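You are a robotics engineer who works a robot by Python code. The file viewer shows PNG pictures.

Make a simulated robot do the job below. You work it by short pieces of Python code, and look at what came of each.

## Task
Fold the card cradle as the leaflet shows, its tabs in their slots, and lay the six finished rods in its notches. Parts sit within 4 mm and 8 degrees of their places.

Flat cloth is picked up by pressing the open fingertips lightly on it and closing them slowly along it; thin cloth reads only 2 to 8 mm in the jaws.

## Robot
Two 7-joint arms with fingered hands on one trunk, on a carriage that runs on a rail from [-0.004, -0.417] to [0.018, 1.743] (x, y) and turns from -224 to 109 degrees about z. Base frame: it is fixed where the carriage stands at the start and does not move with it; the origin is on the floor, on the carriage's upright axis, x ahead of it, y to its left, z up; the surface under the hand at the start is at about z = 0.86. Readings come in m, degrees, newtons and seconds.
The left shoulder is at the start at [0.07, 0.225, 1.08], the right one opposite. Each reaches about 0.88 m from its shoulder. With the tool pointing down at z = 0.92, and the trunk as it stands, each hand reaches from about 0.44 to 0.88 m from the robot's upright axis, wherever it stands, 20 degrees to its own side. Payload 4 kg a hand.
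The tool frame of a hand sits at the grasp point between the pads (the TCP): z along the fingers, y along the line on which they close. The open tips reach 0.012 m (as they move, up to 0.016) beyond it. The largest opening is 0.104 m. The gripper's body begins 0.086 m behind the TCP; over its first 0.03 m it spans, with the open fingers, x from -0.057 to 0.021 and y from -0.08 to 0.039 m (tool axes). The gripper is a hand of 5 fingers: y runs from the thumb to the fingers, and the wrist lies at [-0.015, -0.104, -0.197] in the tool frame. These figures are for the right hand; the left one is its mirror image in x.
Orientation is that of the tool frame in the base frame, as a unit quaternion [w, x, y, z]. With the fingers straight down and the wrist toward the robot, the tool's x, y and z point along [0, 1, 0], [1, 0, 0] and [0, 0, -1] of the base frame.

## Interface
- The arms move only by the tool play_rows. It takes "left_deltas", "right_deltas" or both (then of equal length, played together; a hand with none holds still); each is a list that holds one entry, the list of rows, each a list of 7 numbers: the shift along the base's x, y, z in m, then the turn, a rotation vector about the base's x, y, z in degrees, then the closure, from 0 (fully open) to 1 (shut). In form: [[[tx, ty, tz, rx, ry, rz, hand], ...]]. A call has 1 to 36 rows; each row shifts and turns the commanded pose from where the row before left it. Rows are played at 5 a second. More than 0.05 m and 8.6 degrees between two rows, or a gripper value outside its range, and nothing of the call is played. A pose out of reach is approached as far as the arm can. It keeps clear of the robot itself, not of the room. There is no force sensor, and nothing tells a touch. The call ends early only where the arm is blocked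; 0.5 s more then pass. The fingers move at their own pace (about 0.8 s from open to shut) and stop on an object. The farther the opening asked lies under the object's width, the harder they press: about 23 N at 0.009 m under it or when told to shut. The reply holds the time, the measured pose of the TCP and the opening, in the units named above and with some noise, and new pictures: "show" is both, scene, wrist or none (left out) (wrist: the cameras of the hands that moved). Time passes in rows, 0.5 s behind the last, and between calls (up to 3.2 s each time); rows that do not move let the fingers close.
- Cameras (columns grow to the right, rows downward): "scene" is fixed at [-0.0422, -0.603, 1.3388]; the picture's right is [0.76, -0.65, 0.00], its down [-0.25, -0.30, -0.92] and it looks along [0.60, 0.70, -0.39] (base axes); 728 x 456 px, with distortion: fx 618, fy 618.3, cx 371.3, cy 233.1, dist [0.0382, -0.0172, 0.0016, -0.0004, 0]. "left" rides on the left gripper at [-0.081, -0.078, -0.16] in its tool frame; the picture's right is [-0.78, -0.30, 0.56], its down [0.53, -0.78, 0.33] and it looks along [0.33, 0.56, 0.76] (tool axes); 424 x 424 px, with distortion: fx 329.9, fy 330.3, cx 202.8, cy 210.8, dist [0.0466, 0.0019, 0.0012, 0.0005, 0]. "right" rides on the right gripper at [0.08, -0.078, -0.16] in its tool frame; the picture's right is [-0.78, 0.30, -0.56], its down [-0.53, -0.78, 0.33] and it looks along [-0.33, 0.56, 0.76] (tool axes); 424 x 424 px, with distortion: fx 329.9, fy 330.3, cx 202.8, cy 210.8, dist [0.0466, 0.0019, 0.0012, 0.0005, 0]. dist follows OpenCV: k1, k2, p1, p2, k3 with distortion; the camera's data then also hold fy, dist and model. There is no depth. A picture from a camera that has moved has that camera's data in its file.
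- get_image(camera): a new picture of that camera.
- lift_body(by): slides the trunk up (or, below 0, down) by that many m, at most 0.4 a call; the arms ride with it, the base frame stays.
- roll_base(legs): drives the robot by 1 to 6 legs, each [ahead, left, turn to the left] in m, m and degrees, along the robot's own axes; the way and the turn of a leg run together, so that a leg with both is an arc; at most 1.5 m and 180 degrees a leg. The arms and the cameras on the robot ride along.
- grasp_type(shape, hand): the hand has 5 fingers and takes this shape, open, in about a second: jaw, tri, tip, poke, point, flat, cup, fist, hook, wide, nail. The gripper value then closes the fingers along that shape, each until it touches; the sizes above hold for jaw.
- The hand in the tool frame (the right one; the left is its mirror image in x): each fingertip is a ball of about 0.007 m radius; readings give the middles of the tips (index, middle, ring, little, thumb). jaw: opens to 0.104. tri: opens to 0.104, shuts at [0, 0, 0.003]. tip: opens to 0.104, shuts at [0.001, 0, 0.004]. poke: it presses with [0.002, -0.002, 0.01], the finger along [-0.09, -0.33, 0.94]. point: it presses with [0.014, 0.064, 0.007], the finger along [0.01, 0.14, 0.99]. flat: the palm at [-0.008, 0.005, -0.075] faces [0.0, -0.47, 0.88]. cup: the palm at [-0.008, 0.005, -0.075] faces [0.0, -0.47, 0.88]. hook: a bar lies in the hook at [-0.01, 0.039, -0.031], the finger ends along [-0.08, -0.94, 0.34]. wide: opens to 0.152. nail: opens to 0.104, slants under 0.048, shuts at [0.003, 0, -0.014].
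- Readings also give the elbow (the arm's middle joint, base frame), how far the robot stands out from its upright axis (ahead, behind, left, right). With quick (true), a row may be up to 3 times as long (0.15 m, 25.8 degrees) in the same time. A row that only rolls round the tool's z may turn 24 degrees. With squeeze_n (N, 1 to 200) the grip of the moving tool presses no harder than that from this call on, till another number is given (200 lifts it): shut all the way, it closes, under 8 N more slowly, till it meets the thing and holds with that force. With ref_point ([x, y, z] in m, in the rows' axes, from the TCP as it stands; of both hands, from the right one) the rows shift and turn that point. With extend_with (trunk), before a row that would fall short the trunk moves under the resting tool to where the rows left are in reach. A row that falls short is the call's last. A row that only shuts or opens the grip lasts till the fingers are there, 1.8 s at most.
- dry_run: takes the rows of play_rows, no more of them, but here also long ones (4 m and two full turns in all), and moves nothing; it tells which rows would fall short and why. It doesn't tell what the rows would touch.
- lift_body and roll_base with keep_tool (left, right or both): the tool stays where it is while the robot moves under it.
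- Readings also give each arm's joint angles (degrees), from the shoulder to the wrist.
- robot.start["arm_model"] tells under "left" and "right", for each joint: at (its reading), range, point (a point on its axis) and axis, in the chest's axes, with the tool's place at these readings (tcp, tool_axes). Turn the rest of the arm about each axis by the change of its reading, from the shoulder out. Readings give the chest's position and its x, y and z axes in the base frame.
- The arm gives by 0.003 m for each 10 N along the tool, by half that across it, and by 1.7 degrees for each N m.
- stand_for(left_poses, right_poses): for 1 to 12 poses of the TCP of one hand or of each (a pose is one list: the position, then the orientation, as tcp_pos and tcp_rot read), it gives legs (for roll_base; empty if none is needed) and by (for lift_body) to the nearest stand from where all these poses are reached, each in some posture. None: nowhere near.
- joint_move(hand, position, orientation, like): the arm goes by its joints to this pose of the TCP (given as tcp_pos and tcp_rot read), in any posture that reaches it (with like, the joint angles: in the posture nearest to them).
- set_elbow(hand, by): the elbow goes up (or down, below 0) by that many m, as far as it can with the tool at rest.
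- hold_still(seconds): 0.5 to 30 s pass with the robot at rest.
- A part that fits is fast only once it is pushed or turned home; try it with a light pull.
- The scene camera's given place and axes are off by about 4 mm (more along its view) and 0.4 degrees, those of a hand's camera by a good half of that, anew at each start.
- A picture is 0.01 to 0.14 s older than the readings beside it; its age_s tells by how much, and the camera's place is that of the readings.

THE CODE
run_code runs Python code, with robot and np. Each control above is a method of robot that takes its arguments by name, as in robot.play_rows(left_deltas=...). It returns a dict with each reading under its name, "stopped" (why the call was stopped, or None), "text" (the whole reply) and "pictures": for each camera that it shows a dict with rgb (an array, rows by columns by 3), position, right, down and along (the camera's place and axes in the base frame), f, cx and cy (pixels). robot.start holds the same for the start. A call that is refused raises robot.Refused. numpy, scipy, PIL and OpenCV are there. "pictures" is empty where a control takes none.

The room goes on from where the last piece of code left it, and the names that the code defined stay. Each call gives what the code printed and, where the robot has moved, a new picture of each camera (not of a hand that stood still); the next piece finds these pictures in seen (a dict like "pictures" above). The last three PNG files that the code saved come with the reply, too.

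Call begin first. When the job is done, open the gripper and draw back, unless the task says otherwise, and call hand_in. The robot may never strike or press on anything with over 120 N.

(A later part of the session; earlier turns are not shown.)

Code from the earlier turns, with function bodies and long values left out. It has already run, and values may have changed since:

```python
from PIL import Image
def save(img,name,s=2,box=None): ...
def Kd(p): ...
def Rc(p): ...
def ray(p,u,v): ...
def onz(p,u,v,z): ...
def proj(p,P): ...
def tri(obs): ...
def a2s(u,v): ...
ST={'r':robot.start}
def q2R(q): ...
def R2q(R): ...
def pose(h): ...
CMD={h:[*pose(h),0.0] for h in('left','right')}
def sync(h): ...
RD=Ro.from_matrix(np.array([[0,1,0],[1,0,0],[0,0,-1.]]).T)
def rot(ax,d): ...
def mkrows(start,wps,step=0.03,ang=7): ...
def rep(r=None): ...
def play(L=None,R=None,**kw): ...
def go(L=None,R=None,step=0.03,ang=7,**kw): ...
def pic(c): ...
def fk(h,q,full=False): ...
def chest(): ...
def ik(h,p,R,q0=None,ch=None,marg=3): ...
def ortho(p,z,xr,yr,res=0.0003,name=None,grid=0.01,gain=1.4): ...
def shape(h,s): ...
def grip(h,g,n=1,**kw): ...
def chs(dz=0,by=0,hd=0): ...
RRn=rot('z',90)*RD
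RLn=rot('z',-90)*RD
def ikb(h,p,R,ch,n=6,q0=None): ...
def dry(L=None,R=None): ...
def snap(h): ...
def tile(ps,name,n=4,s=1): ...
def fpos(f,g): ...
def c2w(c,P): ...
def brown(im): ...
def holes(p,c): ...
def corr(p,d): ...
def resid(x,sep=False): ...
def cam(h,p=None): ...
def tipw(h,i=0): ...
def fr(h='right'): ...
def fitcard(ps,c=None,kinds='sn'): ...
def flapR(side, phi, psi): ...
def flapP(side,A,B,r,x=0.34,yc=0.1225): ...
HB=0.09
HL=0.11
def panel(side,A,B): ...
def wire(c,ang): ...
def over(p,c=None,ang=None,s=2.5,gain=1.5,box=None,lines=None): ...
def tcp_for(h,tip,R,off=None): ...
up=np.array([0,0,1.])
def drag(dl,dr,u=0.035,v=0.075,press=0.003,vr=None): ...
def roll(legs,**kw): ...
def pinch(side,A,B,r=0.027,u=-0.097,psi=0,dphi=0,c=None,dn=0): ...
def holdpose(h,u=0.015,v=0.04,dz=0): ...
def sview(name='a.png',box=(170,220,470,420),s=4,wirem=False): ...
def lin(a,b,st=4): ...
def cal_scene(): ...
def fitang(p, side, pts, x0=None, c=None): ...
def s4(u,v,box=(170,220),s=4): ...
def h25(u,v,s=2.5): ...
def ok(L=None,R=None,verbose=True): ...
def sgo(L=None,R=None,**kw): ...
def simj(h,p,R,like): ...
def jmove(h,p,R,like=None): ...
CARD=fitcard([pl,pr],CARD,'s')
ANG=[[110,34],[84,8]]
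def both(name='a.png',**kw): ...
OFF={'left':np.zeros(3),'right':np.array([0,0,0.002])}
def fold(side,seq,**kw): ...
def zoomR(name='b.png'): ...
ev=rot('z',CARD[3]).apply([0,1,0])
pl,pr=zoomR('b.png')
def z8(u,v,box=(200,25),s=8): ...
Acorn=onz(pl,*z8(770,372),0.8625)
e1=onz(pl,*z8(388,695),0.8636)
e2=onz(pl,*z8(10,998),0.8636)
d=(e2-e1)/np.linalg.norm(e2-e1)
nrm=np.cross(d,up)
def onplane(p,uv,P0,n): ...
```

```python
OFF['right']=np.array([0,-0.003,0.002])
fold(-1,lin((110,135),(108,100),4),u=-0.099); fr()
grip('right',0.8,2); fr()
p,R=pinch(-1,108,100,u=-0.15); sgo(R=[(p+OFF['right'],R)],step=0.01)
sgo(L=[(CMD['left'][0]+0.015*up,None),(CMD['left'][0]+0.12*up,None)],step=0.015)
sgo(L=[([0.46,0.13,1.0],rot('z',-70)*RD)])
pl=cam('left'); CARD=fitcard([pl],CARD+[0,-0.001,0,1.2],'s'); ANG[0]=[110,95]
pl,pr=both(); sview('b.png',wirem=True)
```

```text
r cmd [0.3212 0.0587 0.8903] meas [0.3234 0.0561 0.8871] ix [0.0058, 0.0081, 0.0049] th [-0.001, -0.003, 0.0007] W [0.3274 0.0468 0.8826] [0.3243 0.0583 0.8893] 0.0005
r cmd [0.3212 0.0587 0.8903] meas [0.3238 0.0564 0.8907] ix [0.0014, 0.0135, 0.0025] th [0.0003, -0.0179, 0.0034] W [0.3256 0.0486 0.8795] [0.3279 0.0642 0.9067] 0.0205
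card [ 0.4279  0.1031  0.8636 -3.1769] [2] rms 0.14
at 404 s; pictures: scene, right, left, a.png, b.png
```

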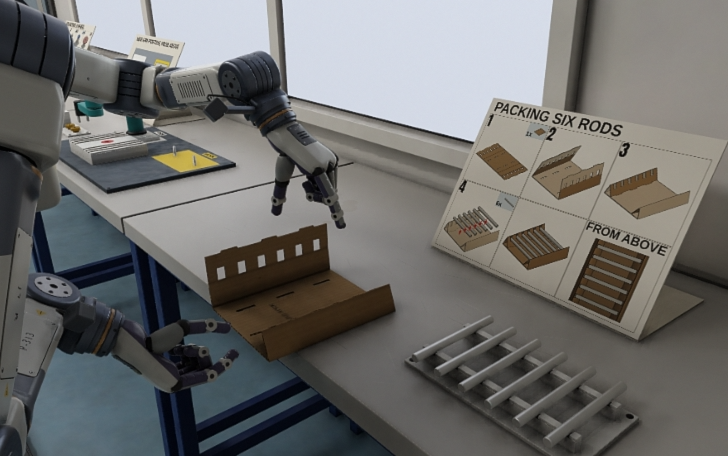

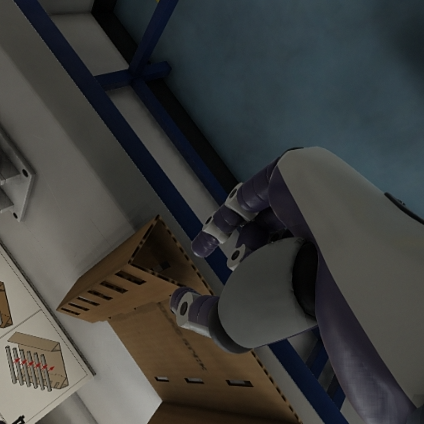

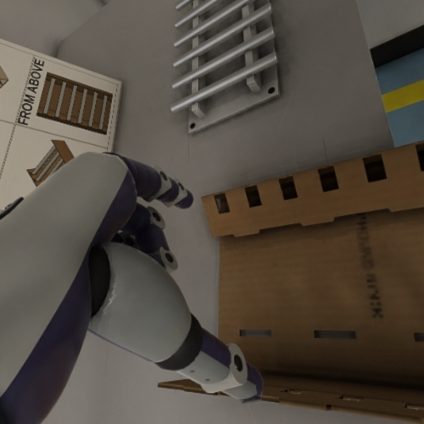

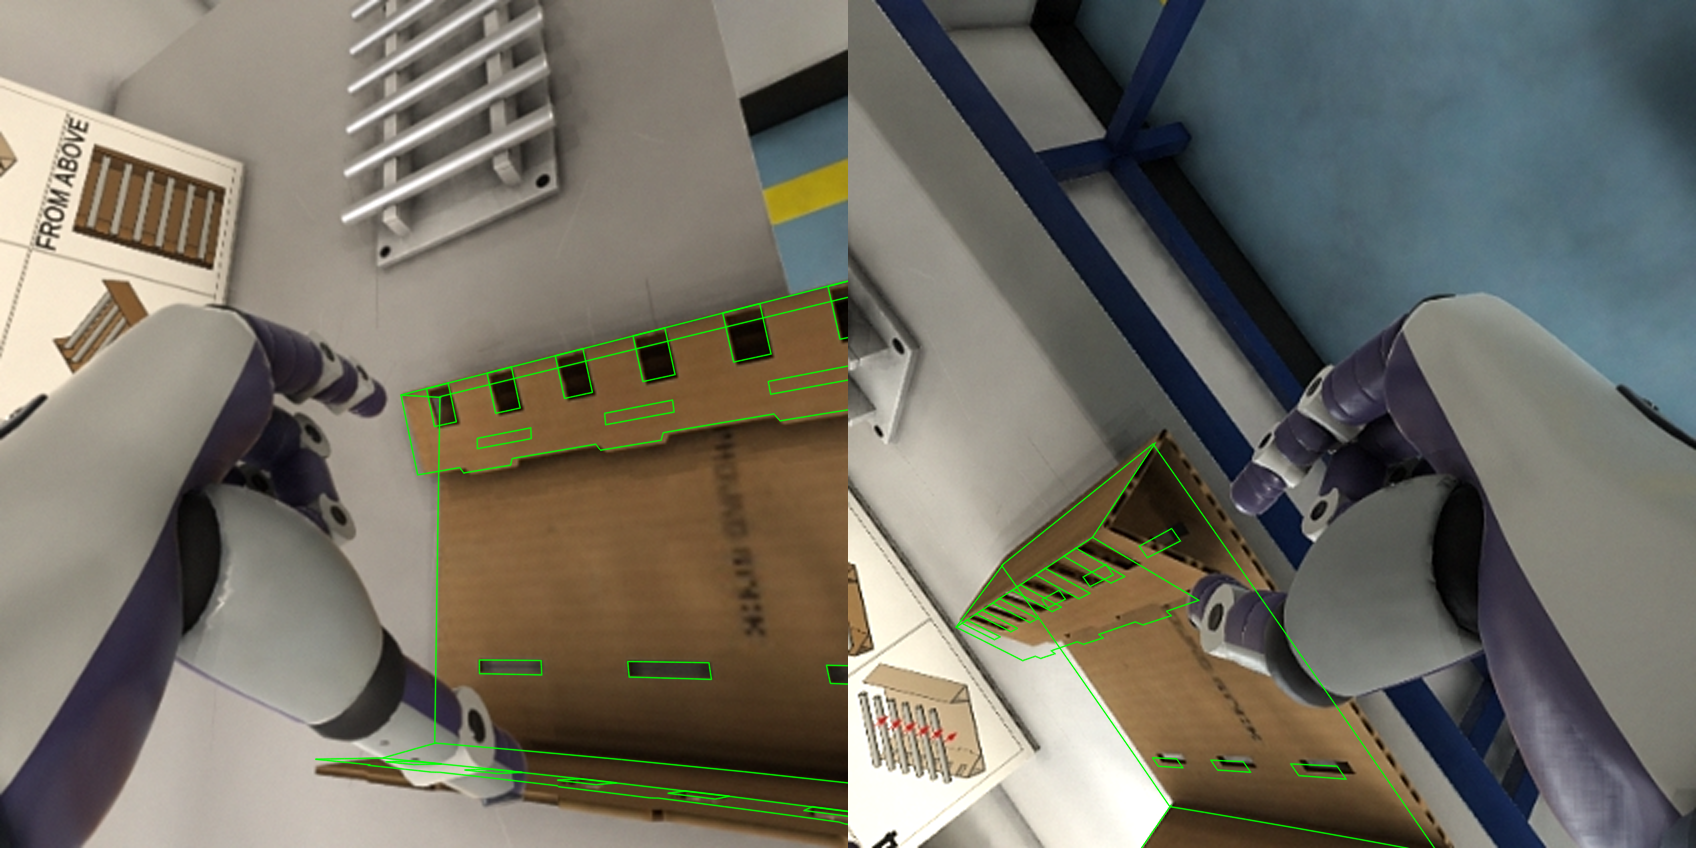

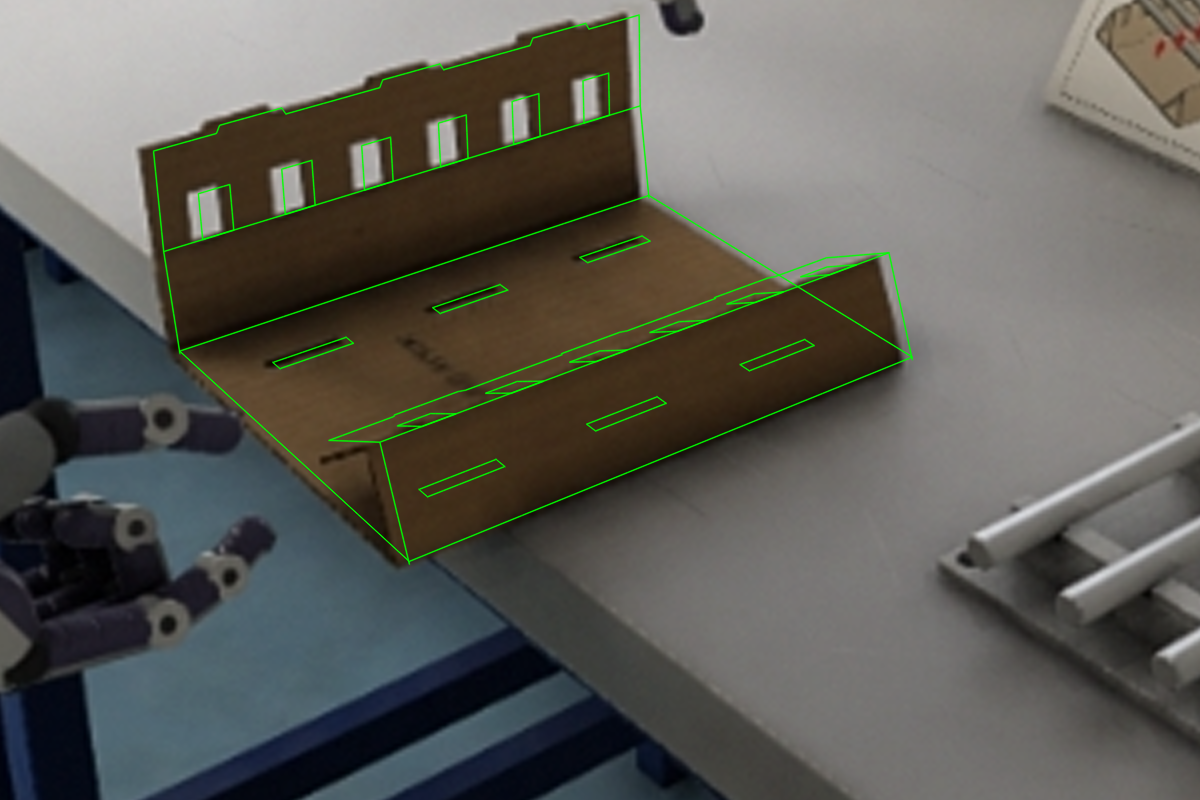

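```python
ANG[0]=[112,102]; CARD[0]=0.4265
shape('left','jaw')
def strad(h,side,off,z,u=0.0):
    # TCP over the triangle, off = distance inward from crease A
    return c2w(CARD,[u,side*(HB-off),z]),rot('z',CARD[3])*(RLn if h=='left' else RRn)
grip('left',0.53,2,squeeze_n=200)
p,R=strad('left',-1,0.0225,0.07); sgo(L=[(p+0.04*up,R),(p,R)])
print(ST['r']['left_fingertips'])
sgo(L=[strad('left',-1,0.0225,0.040)],step=0.01); fr('left')
pl,pr=both()
```

```text
[[-0.0054, 0.031, 0.0041], [0.0106, 0.0313, 0.0036], [0.0282, 0.032, 0.0007], [0.0428, 0.0347, -0.0128], [-0.0003, -0.0338, 0.0033]]
l cmd [0.4228 0.0357 0.9036] meas [0.4226 0.0371 0.9026] ix [-0.0054, 0.031, 0.0041] th [-0.0003, -0.0338, 0.0033] W [0.4154 0.0065 0.8983] [0.4243 0.0709 0.8995] 0.049
at 411 s; pictures: scene, left, a.png
```

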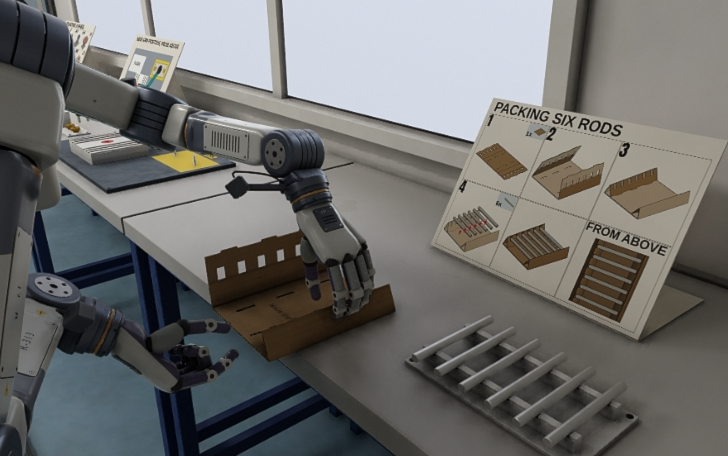

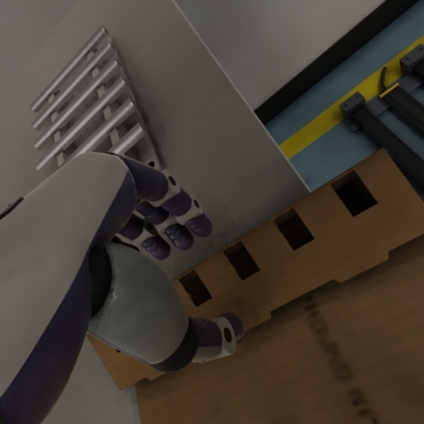

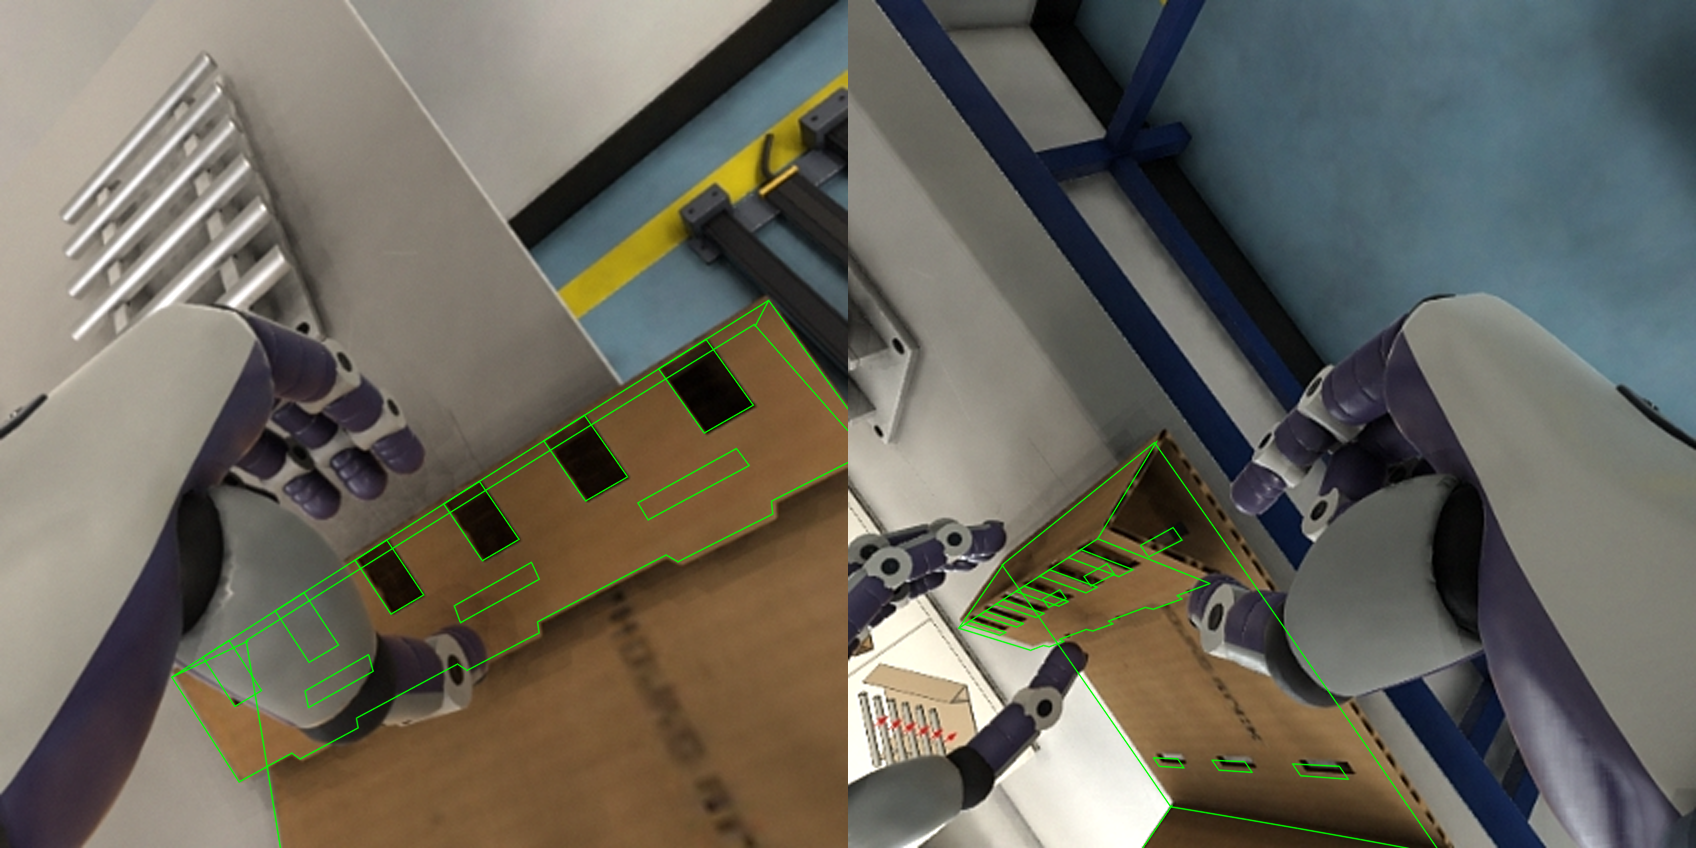

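```python
def zoom2(name='b.png'):
    pl,pr=cam('left'),cam('right')
    Image.fromarray(np.hstack([over(pl,s=3,gain=2,lines=[],box=(130,124,424,424)),over(pr,s=4.5,gain=2.2,lines=[],box=(30,180,230,380))])).save(name); return pl,pr
go(L=[strad('left',-1,0.019,0.036)+(0.58,)]); grip('left',0.58,2); fr('left')
go(L=[strad('left',-1,0.019,0.022)],step=0.004); fr('left'); zoom2('a.png')
go(L=[strad('left',-1,0.019,0.0135)],step=0.003); fr('left'); pl,pr=zoom2('b.png')
```

```text
l cmd [0.4226 0.0322 0.8996] meas [0.4213 0.0331 0.8981] ix [-0.0068, 0.0298, 0.0052] th [0.0004, -0.0291, 0.0016] W [0.4127 0.0038 0.8927] [0.4234 0.0621 0.8967] 0.0443
l cmd [0.4226 0.0322 0.8856] meas [0.4219 0.0333 0.8851] ix [-0.0068, 0.0298, 0.0052] th [-0.0004, -0.0296, 0.004] W [0.4134 0.004  0.8797] [0.4232 0.0629 0.8813] 0.0438
l cmd [0.4226 0.0322 0.8771] meas [0.4223 0.0334 0.8786] ix [-0.0068, 0.0298, 0.0052] th [-0.0004, -0.0296, 0.004] W [0.4138 0.0041 0.8732] [0.4236 0.063  0.8748] 0.0435
at 415 s; pictures: scene, left, a.png, b.png
```

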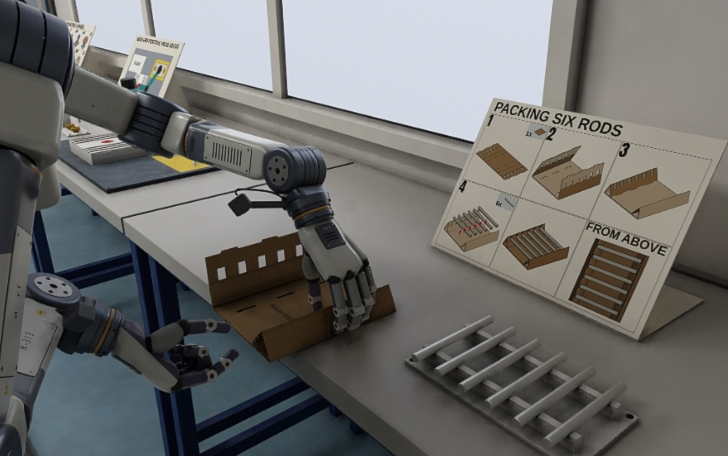

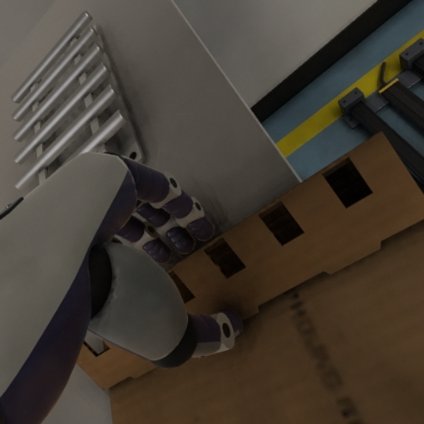

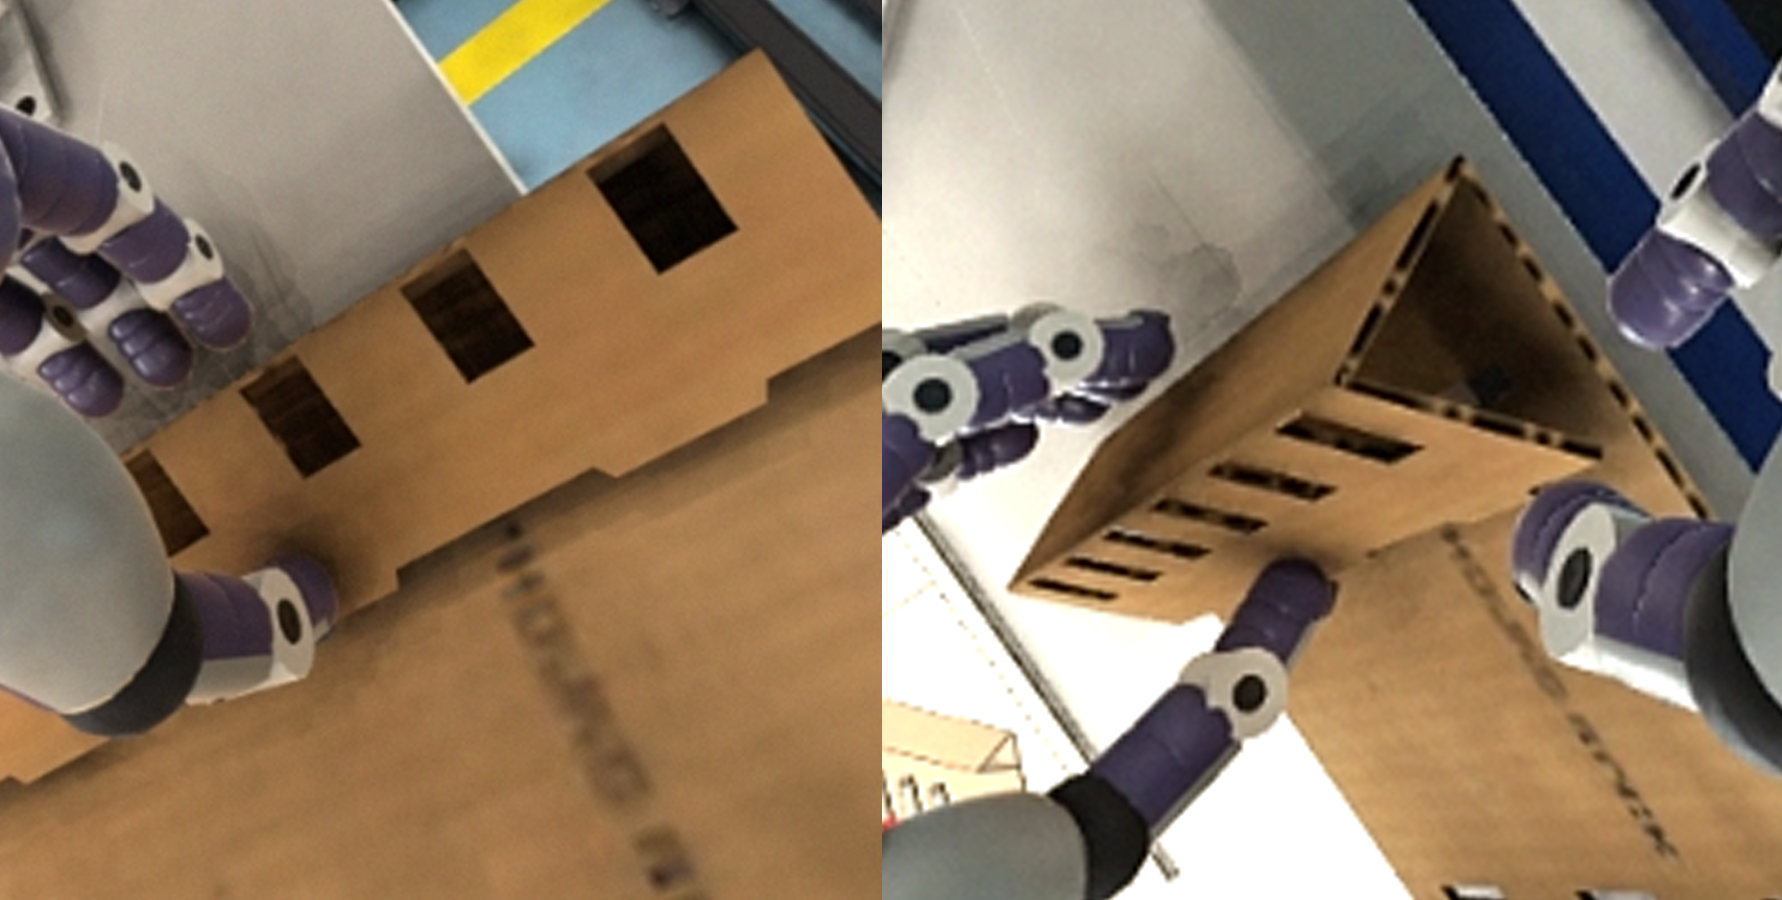

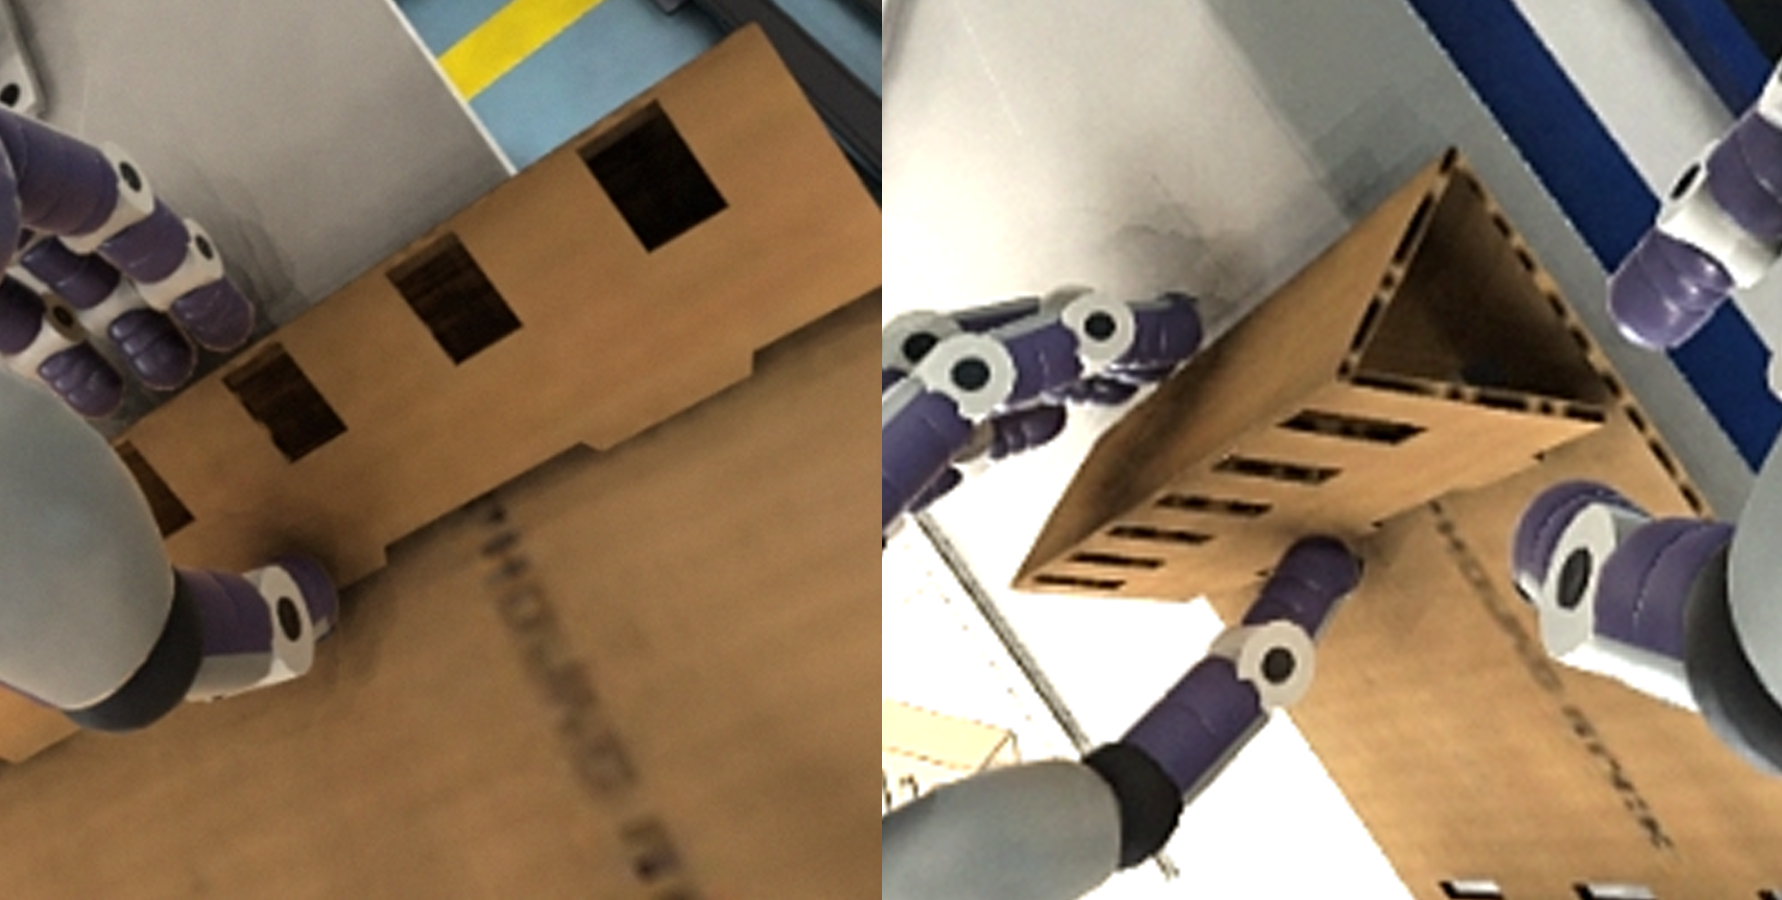

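```python
go(L=[strad('left',-1,0.017,0.0125)+(0.64,)],squeeze_n=20); grip('left',0.64,2); fr('left'); zoom2('a.png')
go(L=[strad('left',-1,0.015,0.012)+(0.70,)]); grip('left',0.70,2); fr('left'); pl,pr=zoom2('b.png')
```

```text
l cmd [0.4225 0.0302 0.8761] meas [0.4232 0.0302 0.877 ] ix [-0.0065, 0.0262, 0.0027] th [-0.0004, -0.026, 0.0032] W [0.4152 0.0044 0.874 ] [0.4243 0.0562 0.8741] 0.0376
l cmd [0.4223 0.0282 0.8756] meas [0.4233 0.0282 0.8769] ix [-0.0049, 0.024, 0.0042] th [0.0009, -0.0224, 0.0016] W [0.4171 0.0045 0.8725] [0.4255 0.0505 0.8754] 0.0352
at 418 s; pictures: scene, left, a.png, b.png
```

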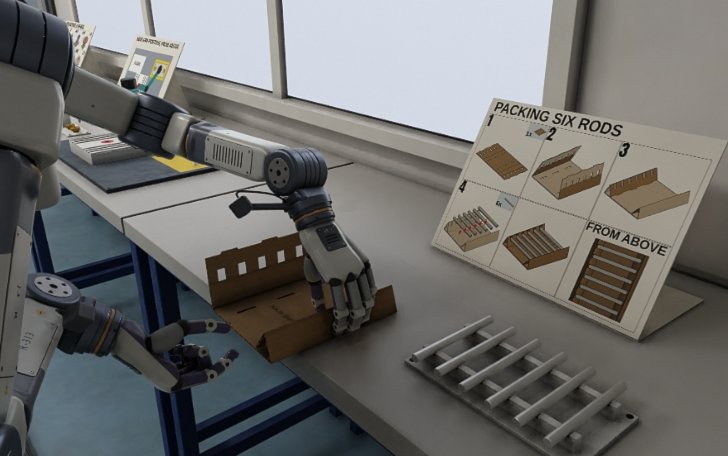

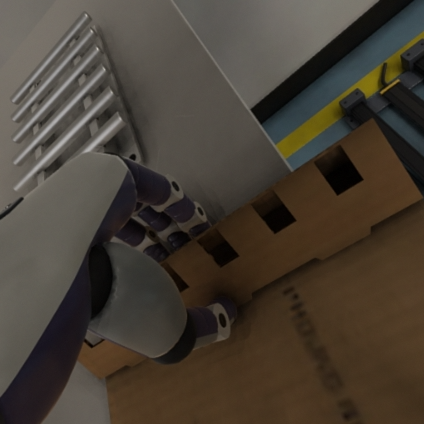

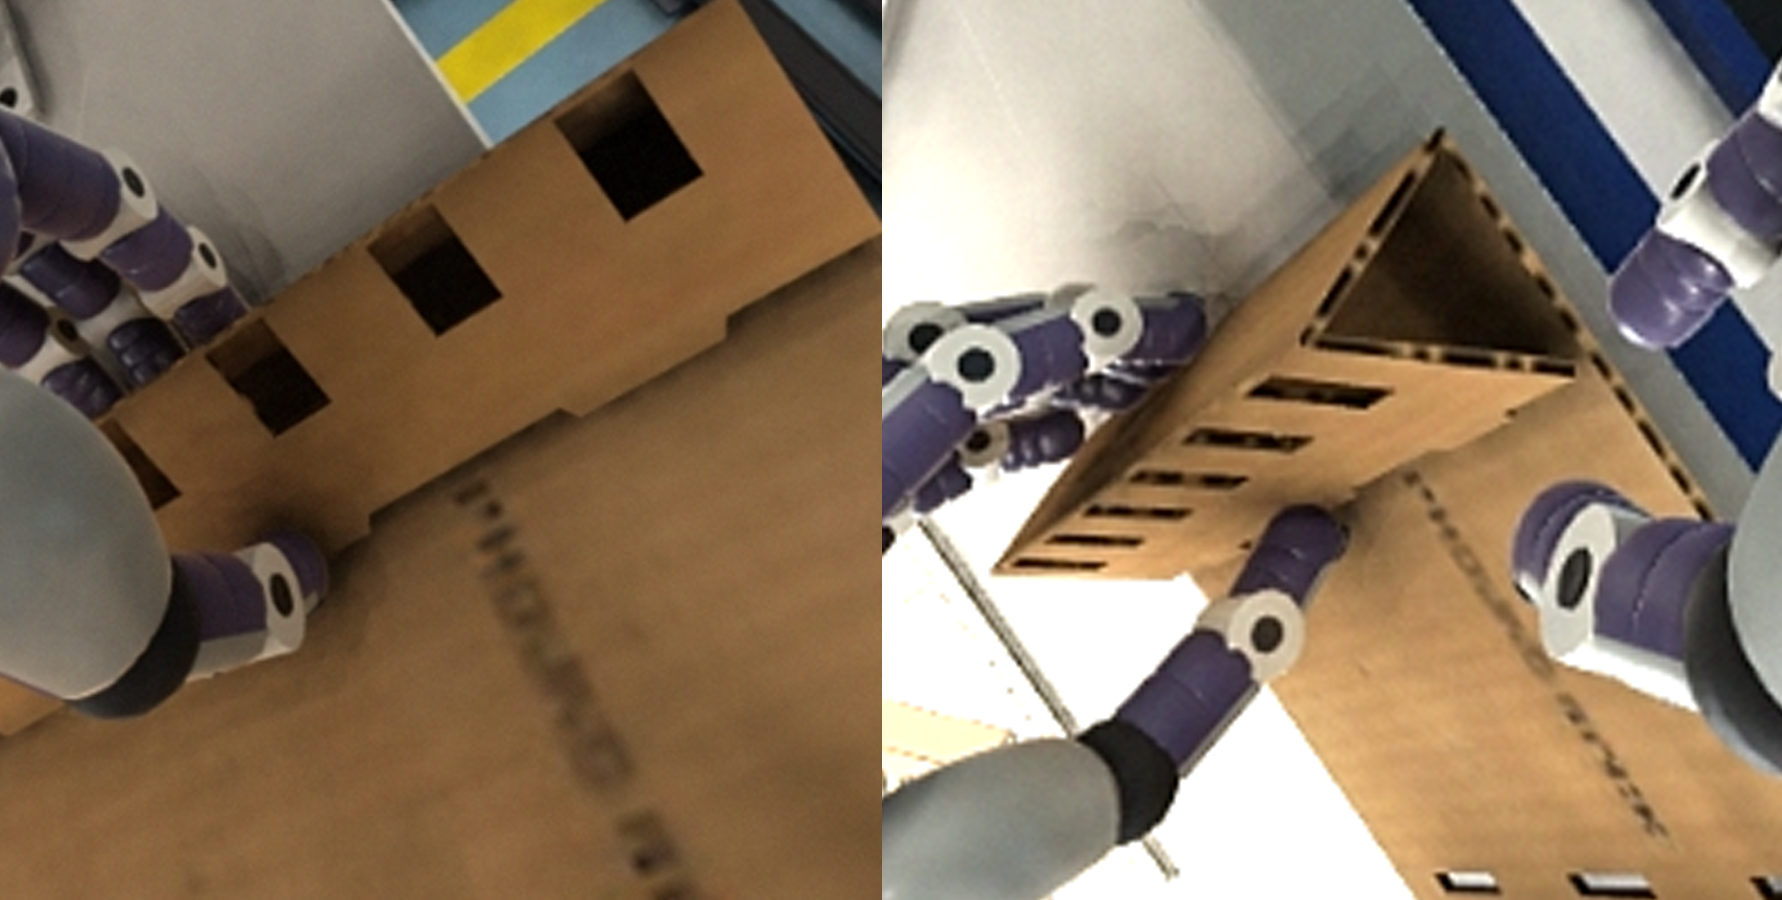

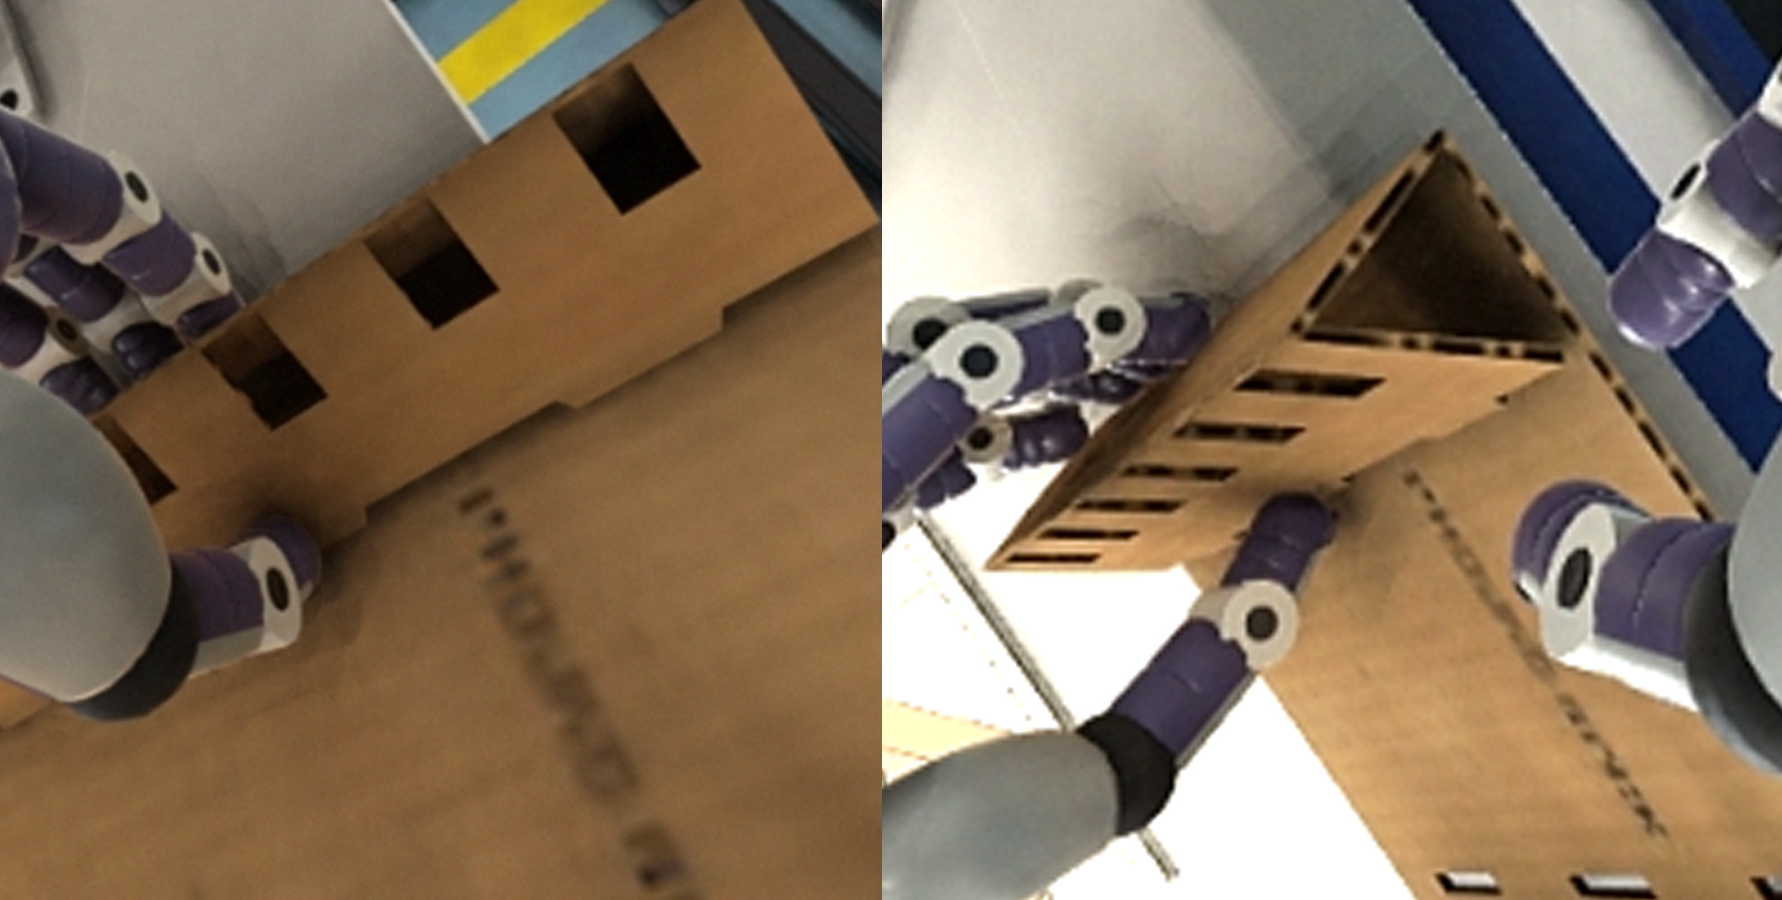

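```python
go(L=[strad('left',-1,0.0135,0.010)+(0.75,)]); grip('left',0.75,2); fr('left'); zoom2('a.png')
go(L=[strad('left',-1,0.0125,0.009)+(0.80,)]); grip('left',0.80,2); fr('left'); pl,pr=zoom2('b.png')
```

```text
l cmd [0.4223 0.0267 0.8736] meas [0.4222 0.0301 0.8744] ix [-0.0049, 0.024, 0.0042] th [0.0009, -0.0224, 0.0016] W [0.416  0.0064 0.87  ] [0.4244 0.0524 0.8729] 0.0349
l cmd [0.4222 0.0257 0.8726] meas [0.4223 0.0269 0.8753] ix [-0.0063, 0.023, 0.0025] th [0.0009, -0.0224, 0.0016] W [0.4147 0.0043 0.8726] [0.4245 0.0492 0.8738] 0.0347
at 420 s; pictures: scene, a.png, b.png
```

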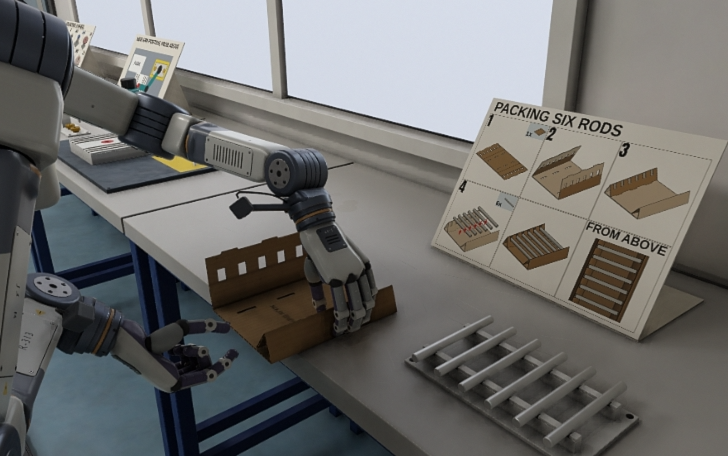

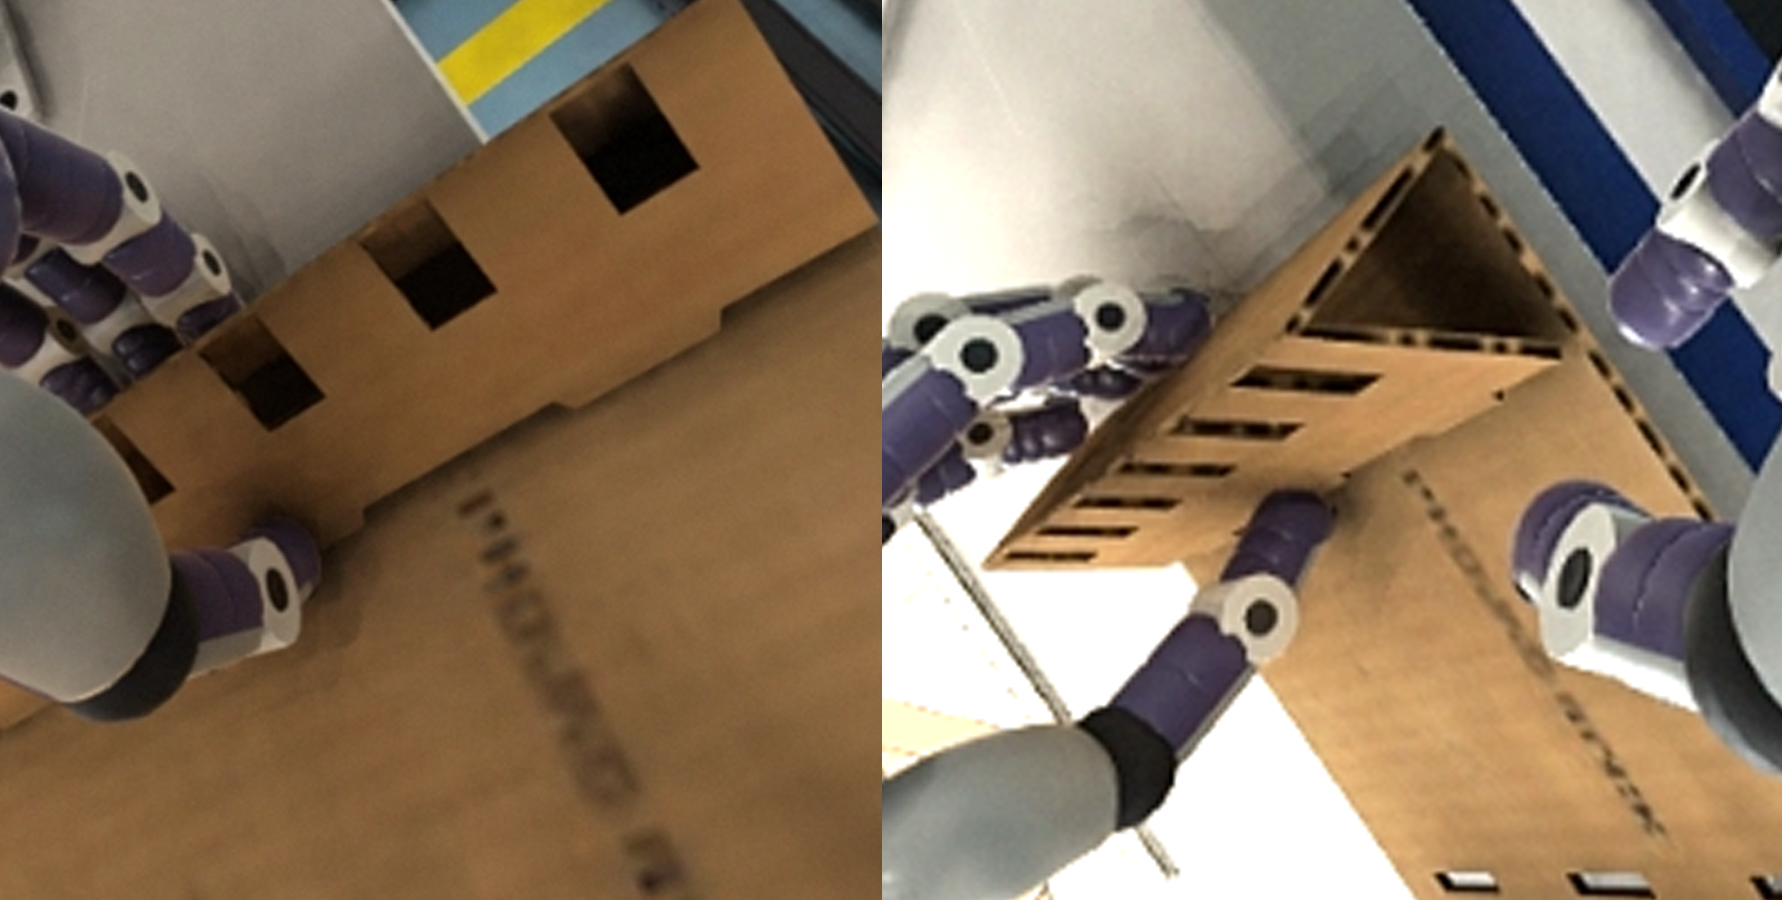

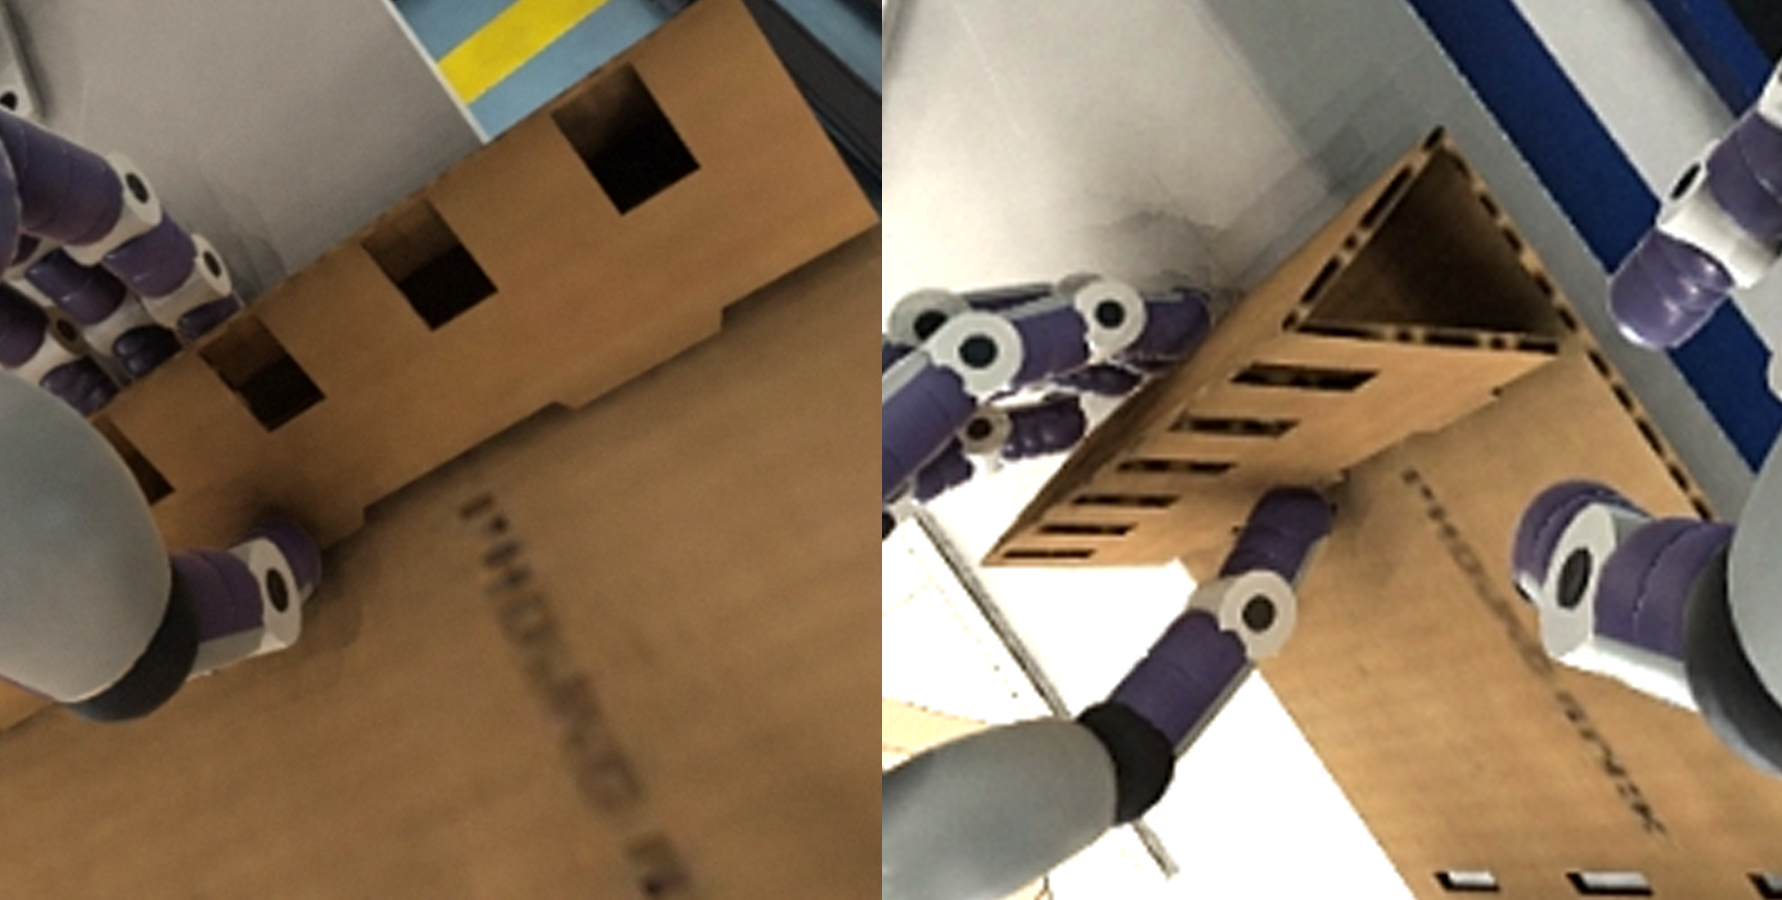

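```python
def profile(p,Apt,Bpt,Tpt,Ept,side,u=-HL):
    eu=rot('z',CARD[3]).apply([1,0,0]); ev=rot('z',CARD[3]).apply([0,1,0])*-side
    a=onz(p,*Apt,0.8623); e=onz(p,*Ept,0.8623); d=(e-a)/np.linalg.norm(e-a); n=np.cross(d,up)
    b=onplane(p,Bpt,a,n); t=onplane(p,Tpt,a,n)
    f=lambda Q: np.array([(Q-a)@d,Q[2]-a[2]])*1000
    B_,T_=f(b),f(t); A=180-np.degrees(np.arctan2(B_[1],B_[0])); ph=180-np.degrees(np.arctan2(*(T_-B_)[::-1]))
    print('A at',a,'yaw',np.degrees(np.arctan2(-d[0]*-side,d[1]*-side)).round(1),'apex',B_.round(1),'tip',T_.round(1),'len',np.linalg.norm(B_).round(1),np.linalg.norm(T_-B_).round(1),'A,B',A.round(1),(ph-A).round(1))
Image.fromarray(over(pr,s=10,gain=2.5,lines=[],box=(110,195,220,305))).save('a.png')
zz=lambda u,v:z8(u-882,v,(30,180),4.5)
profile(pr,zz(1441,135),zz(1291,326),zz(1557,347),zz(1698,503),-1)
```

```text
A at [0.3038 0.0143 0.8623] yaw -3.3 apex [11.8 39. ] tip [37.8  4.9] len 40.7 42.8 A,B 106.8 125.8
at 420 s; pictures: a.png
```

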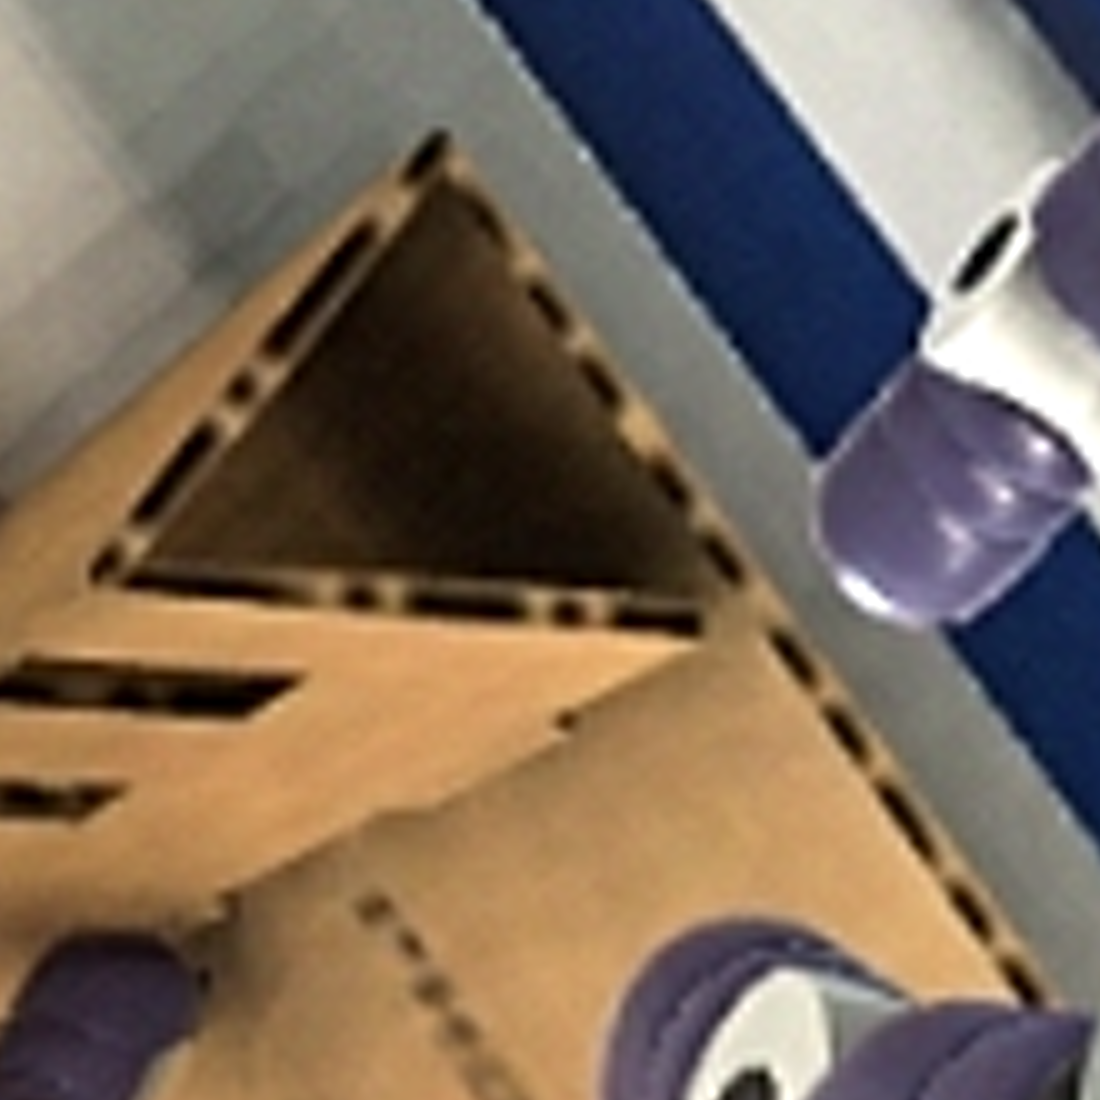

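```python
go(L=[strad('left',-1,0.0135,0.013)+(0.80,)],squeeze_n=200); grip('left',0.80,2); fr('left'); zoom2('a.png')
go(L=[strad('left',-1,0.0135,0.015)+(0.82,)]); grip('left',0.82,2); fr('left'); pl,pr=zoom2('b.png')
```

```text
l cmd [0.4223 0.0267 0.8766] meas [0.421  0.0287 0.877 ] ix [-0.0066, 0.0239, 0.0041] th [0.0009, -0.0224, 0.0016] W [0.413  0.0052 0.8727] [0.4232 0.051  0.8755] 0.0346
l cmd [0.4223 0.0267 0.8786] meas [0.4223 0.0281 0.8777] ix [-0.0066, 0.0239, 0.0041] th [0.0009, -0.0224, 0.0016] W [0.4143 0.0046 0.8734] [0.4245 0.0504 0.8762] 0.0346
at 422 s; pictures: scene, a.png, b.png
```

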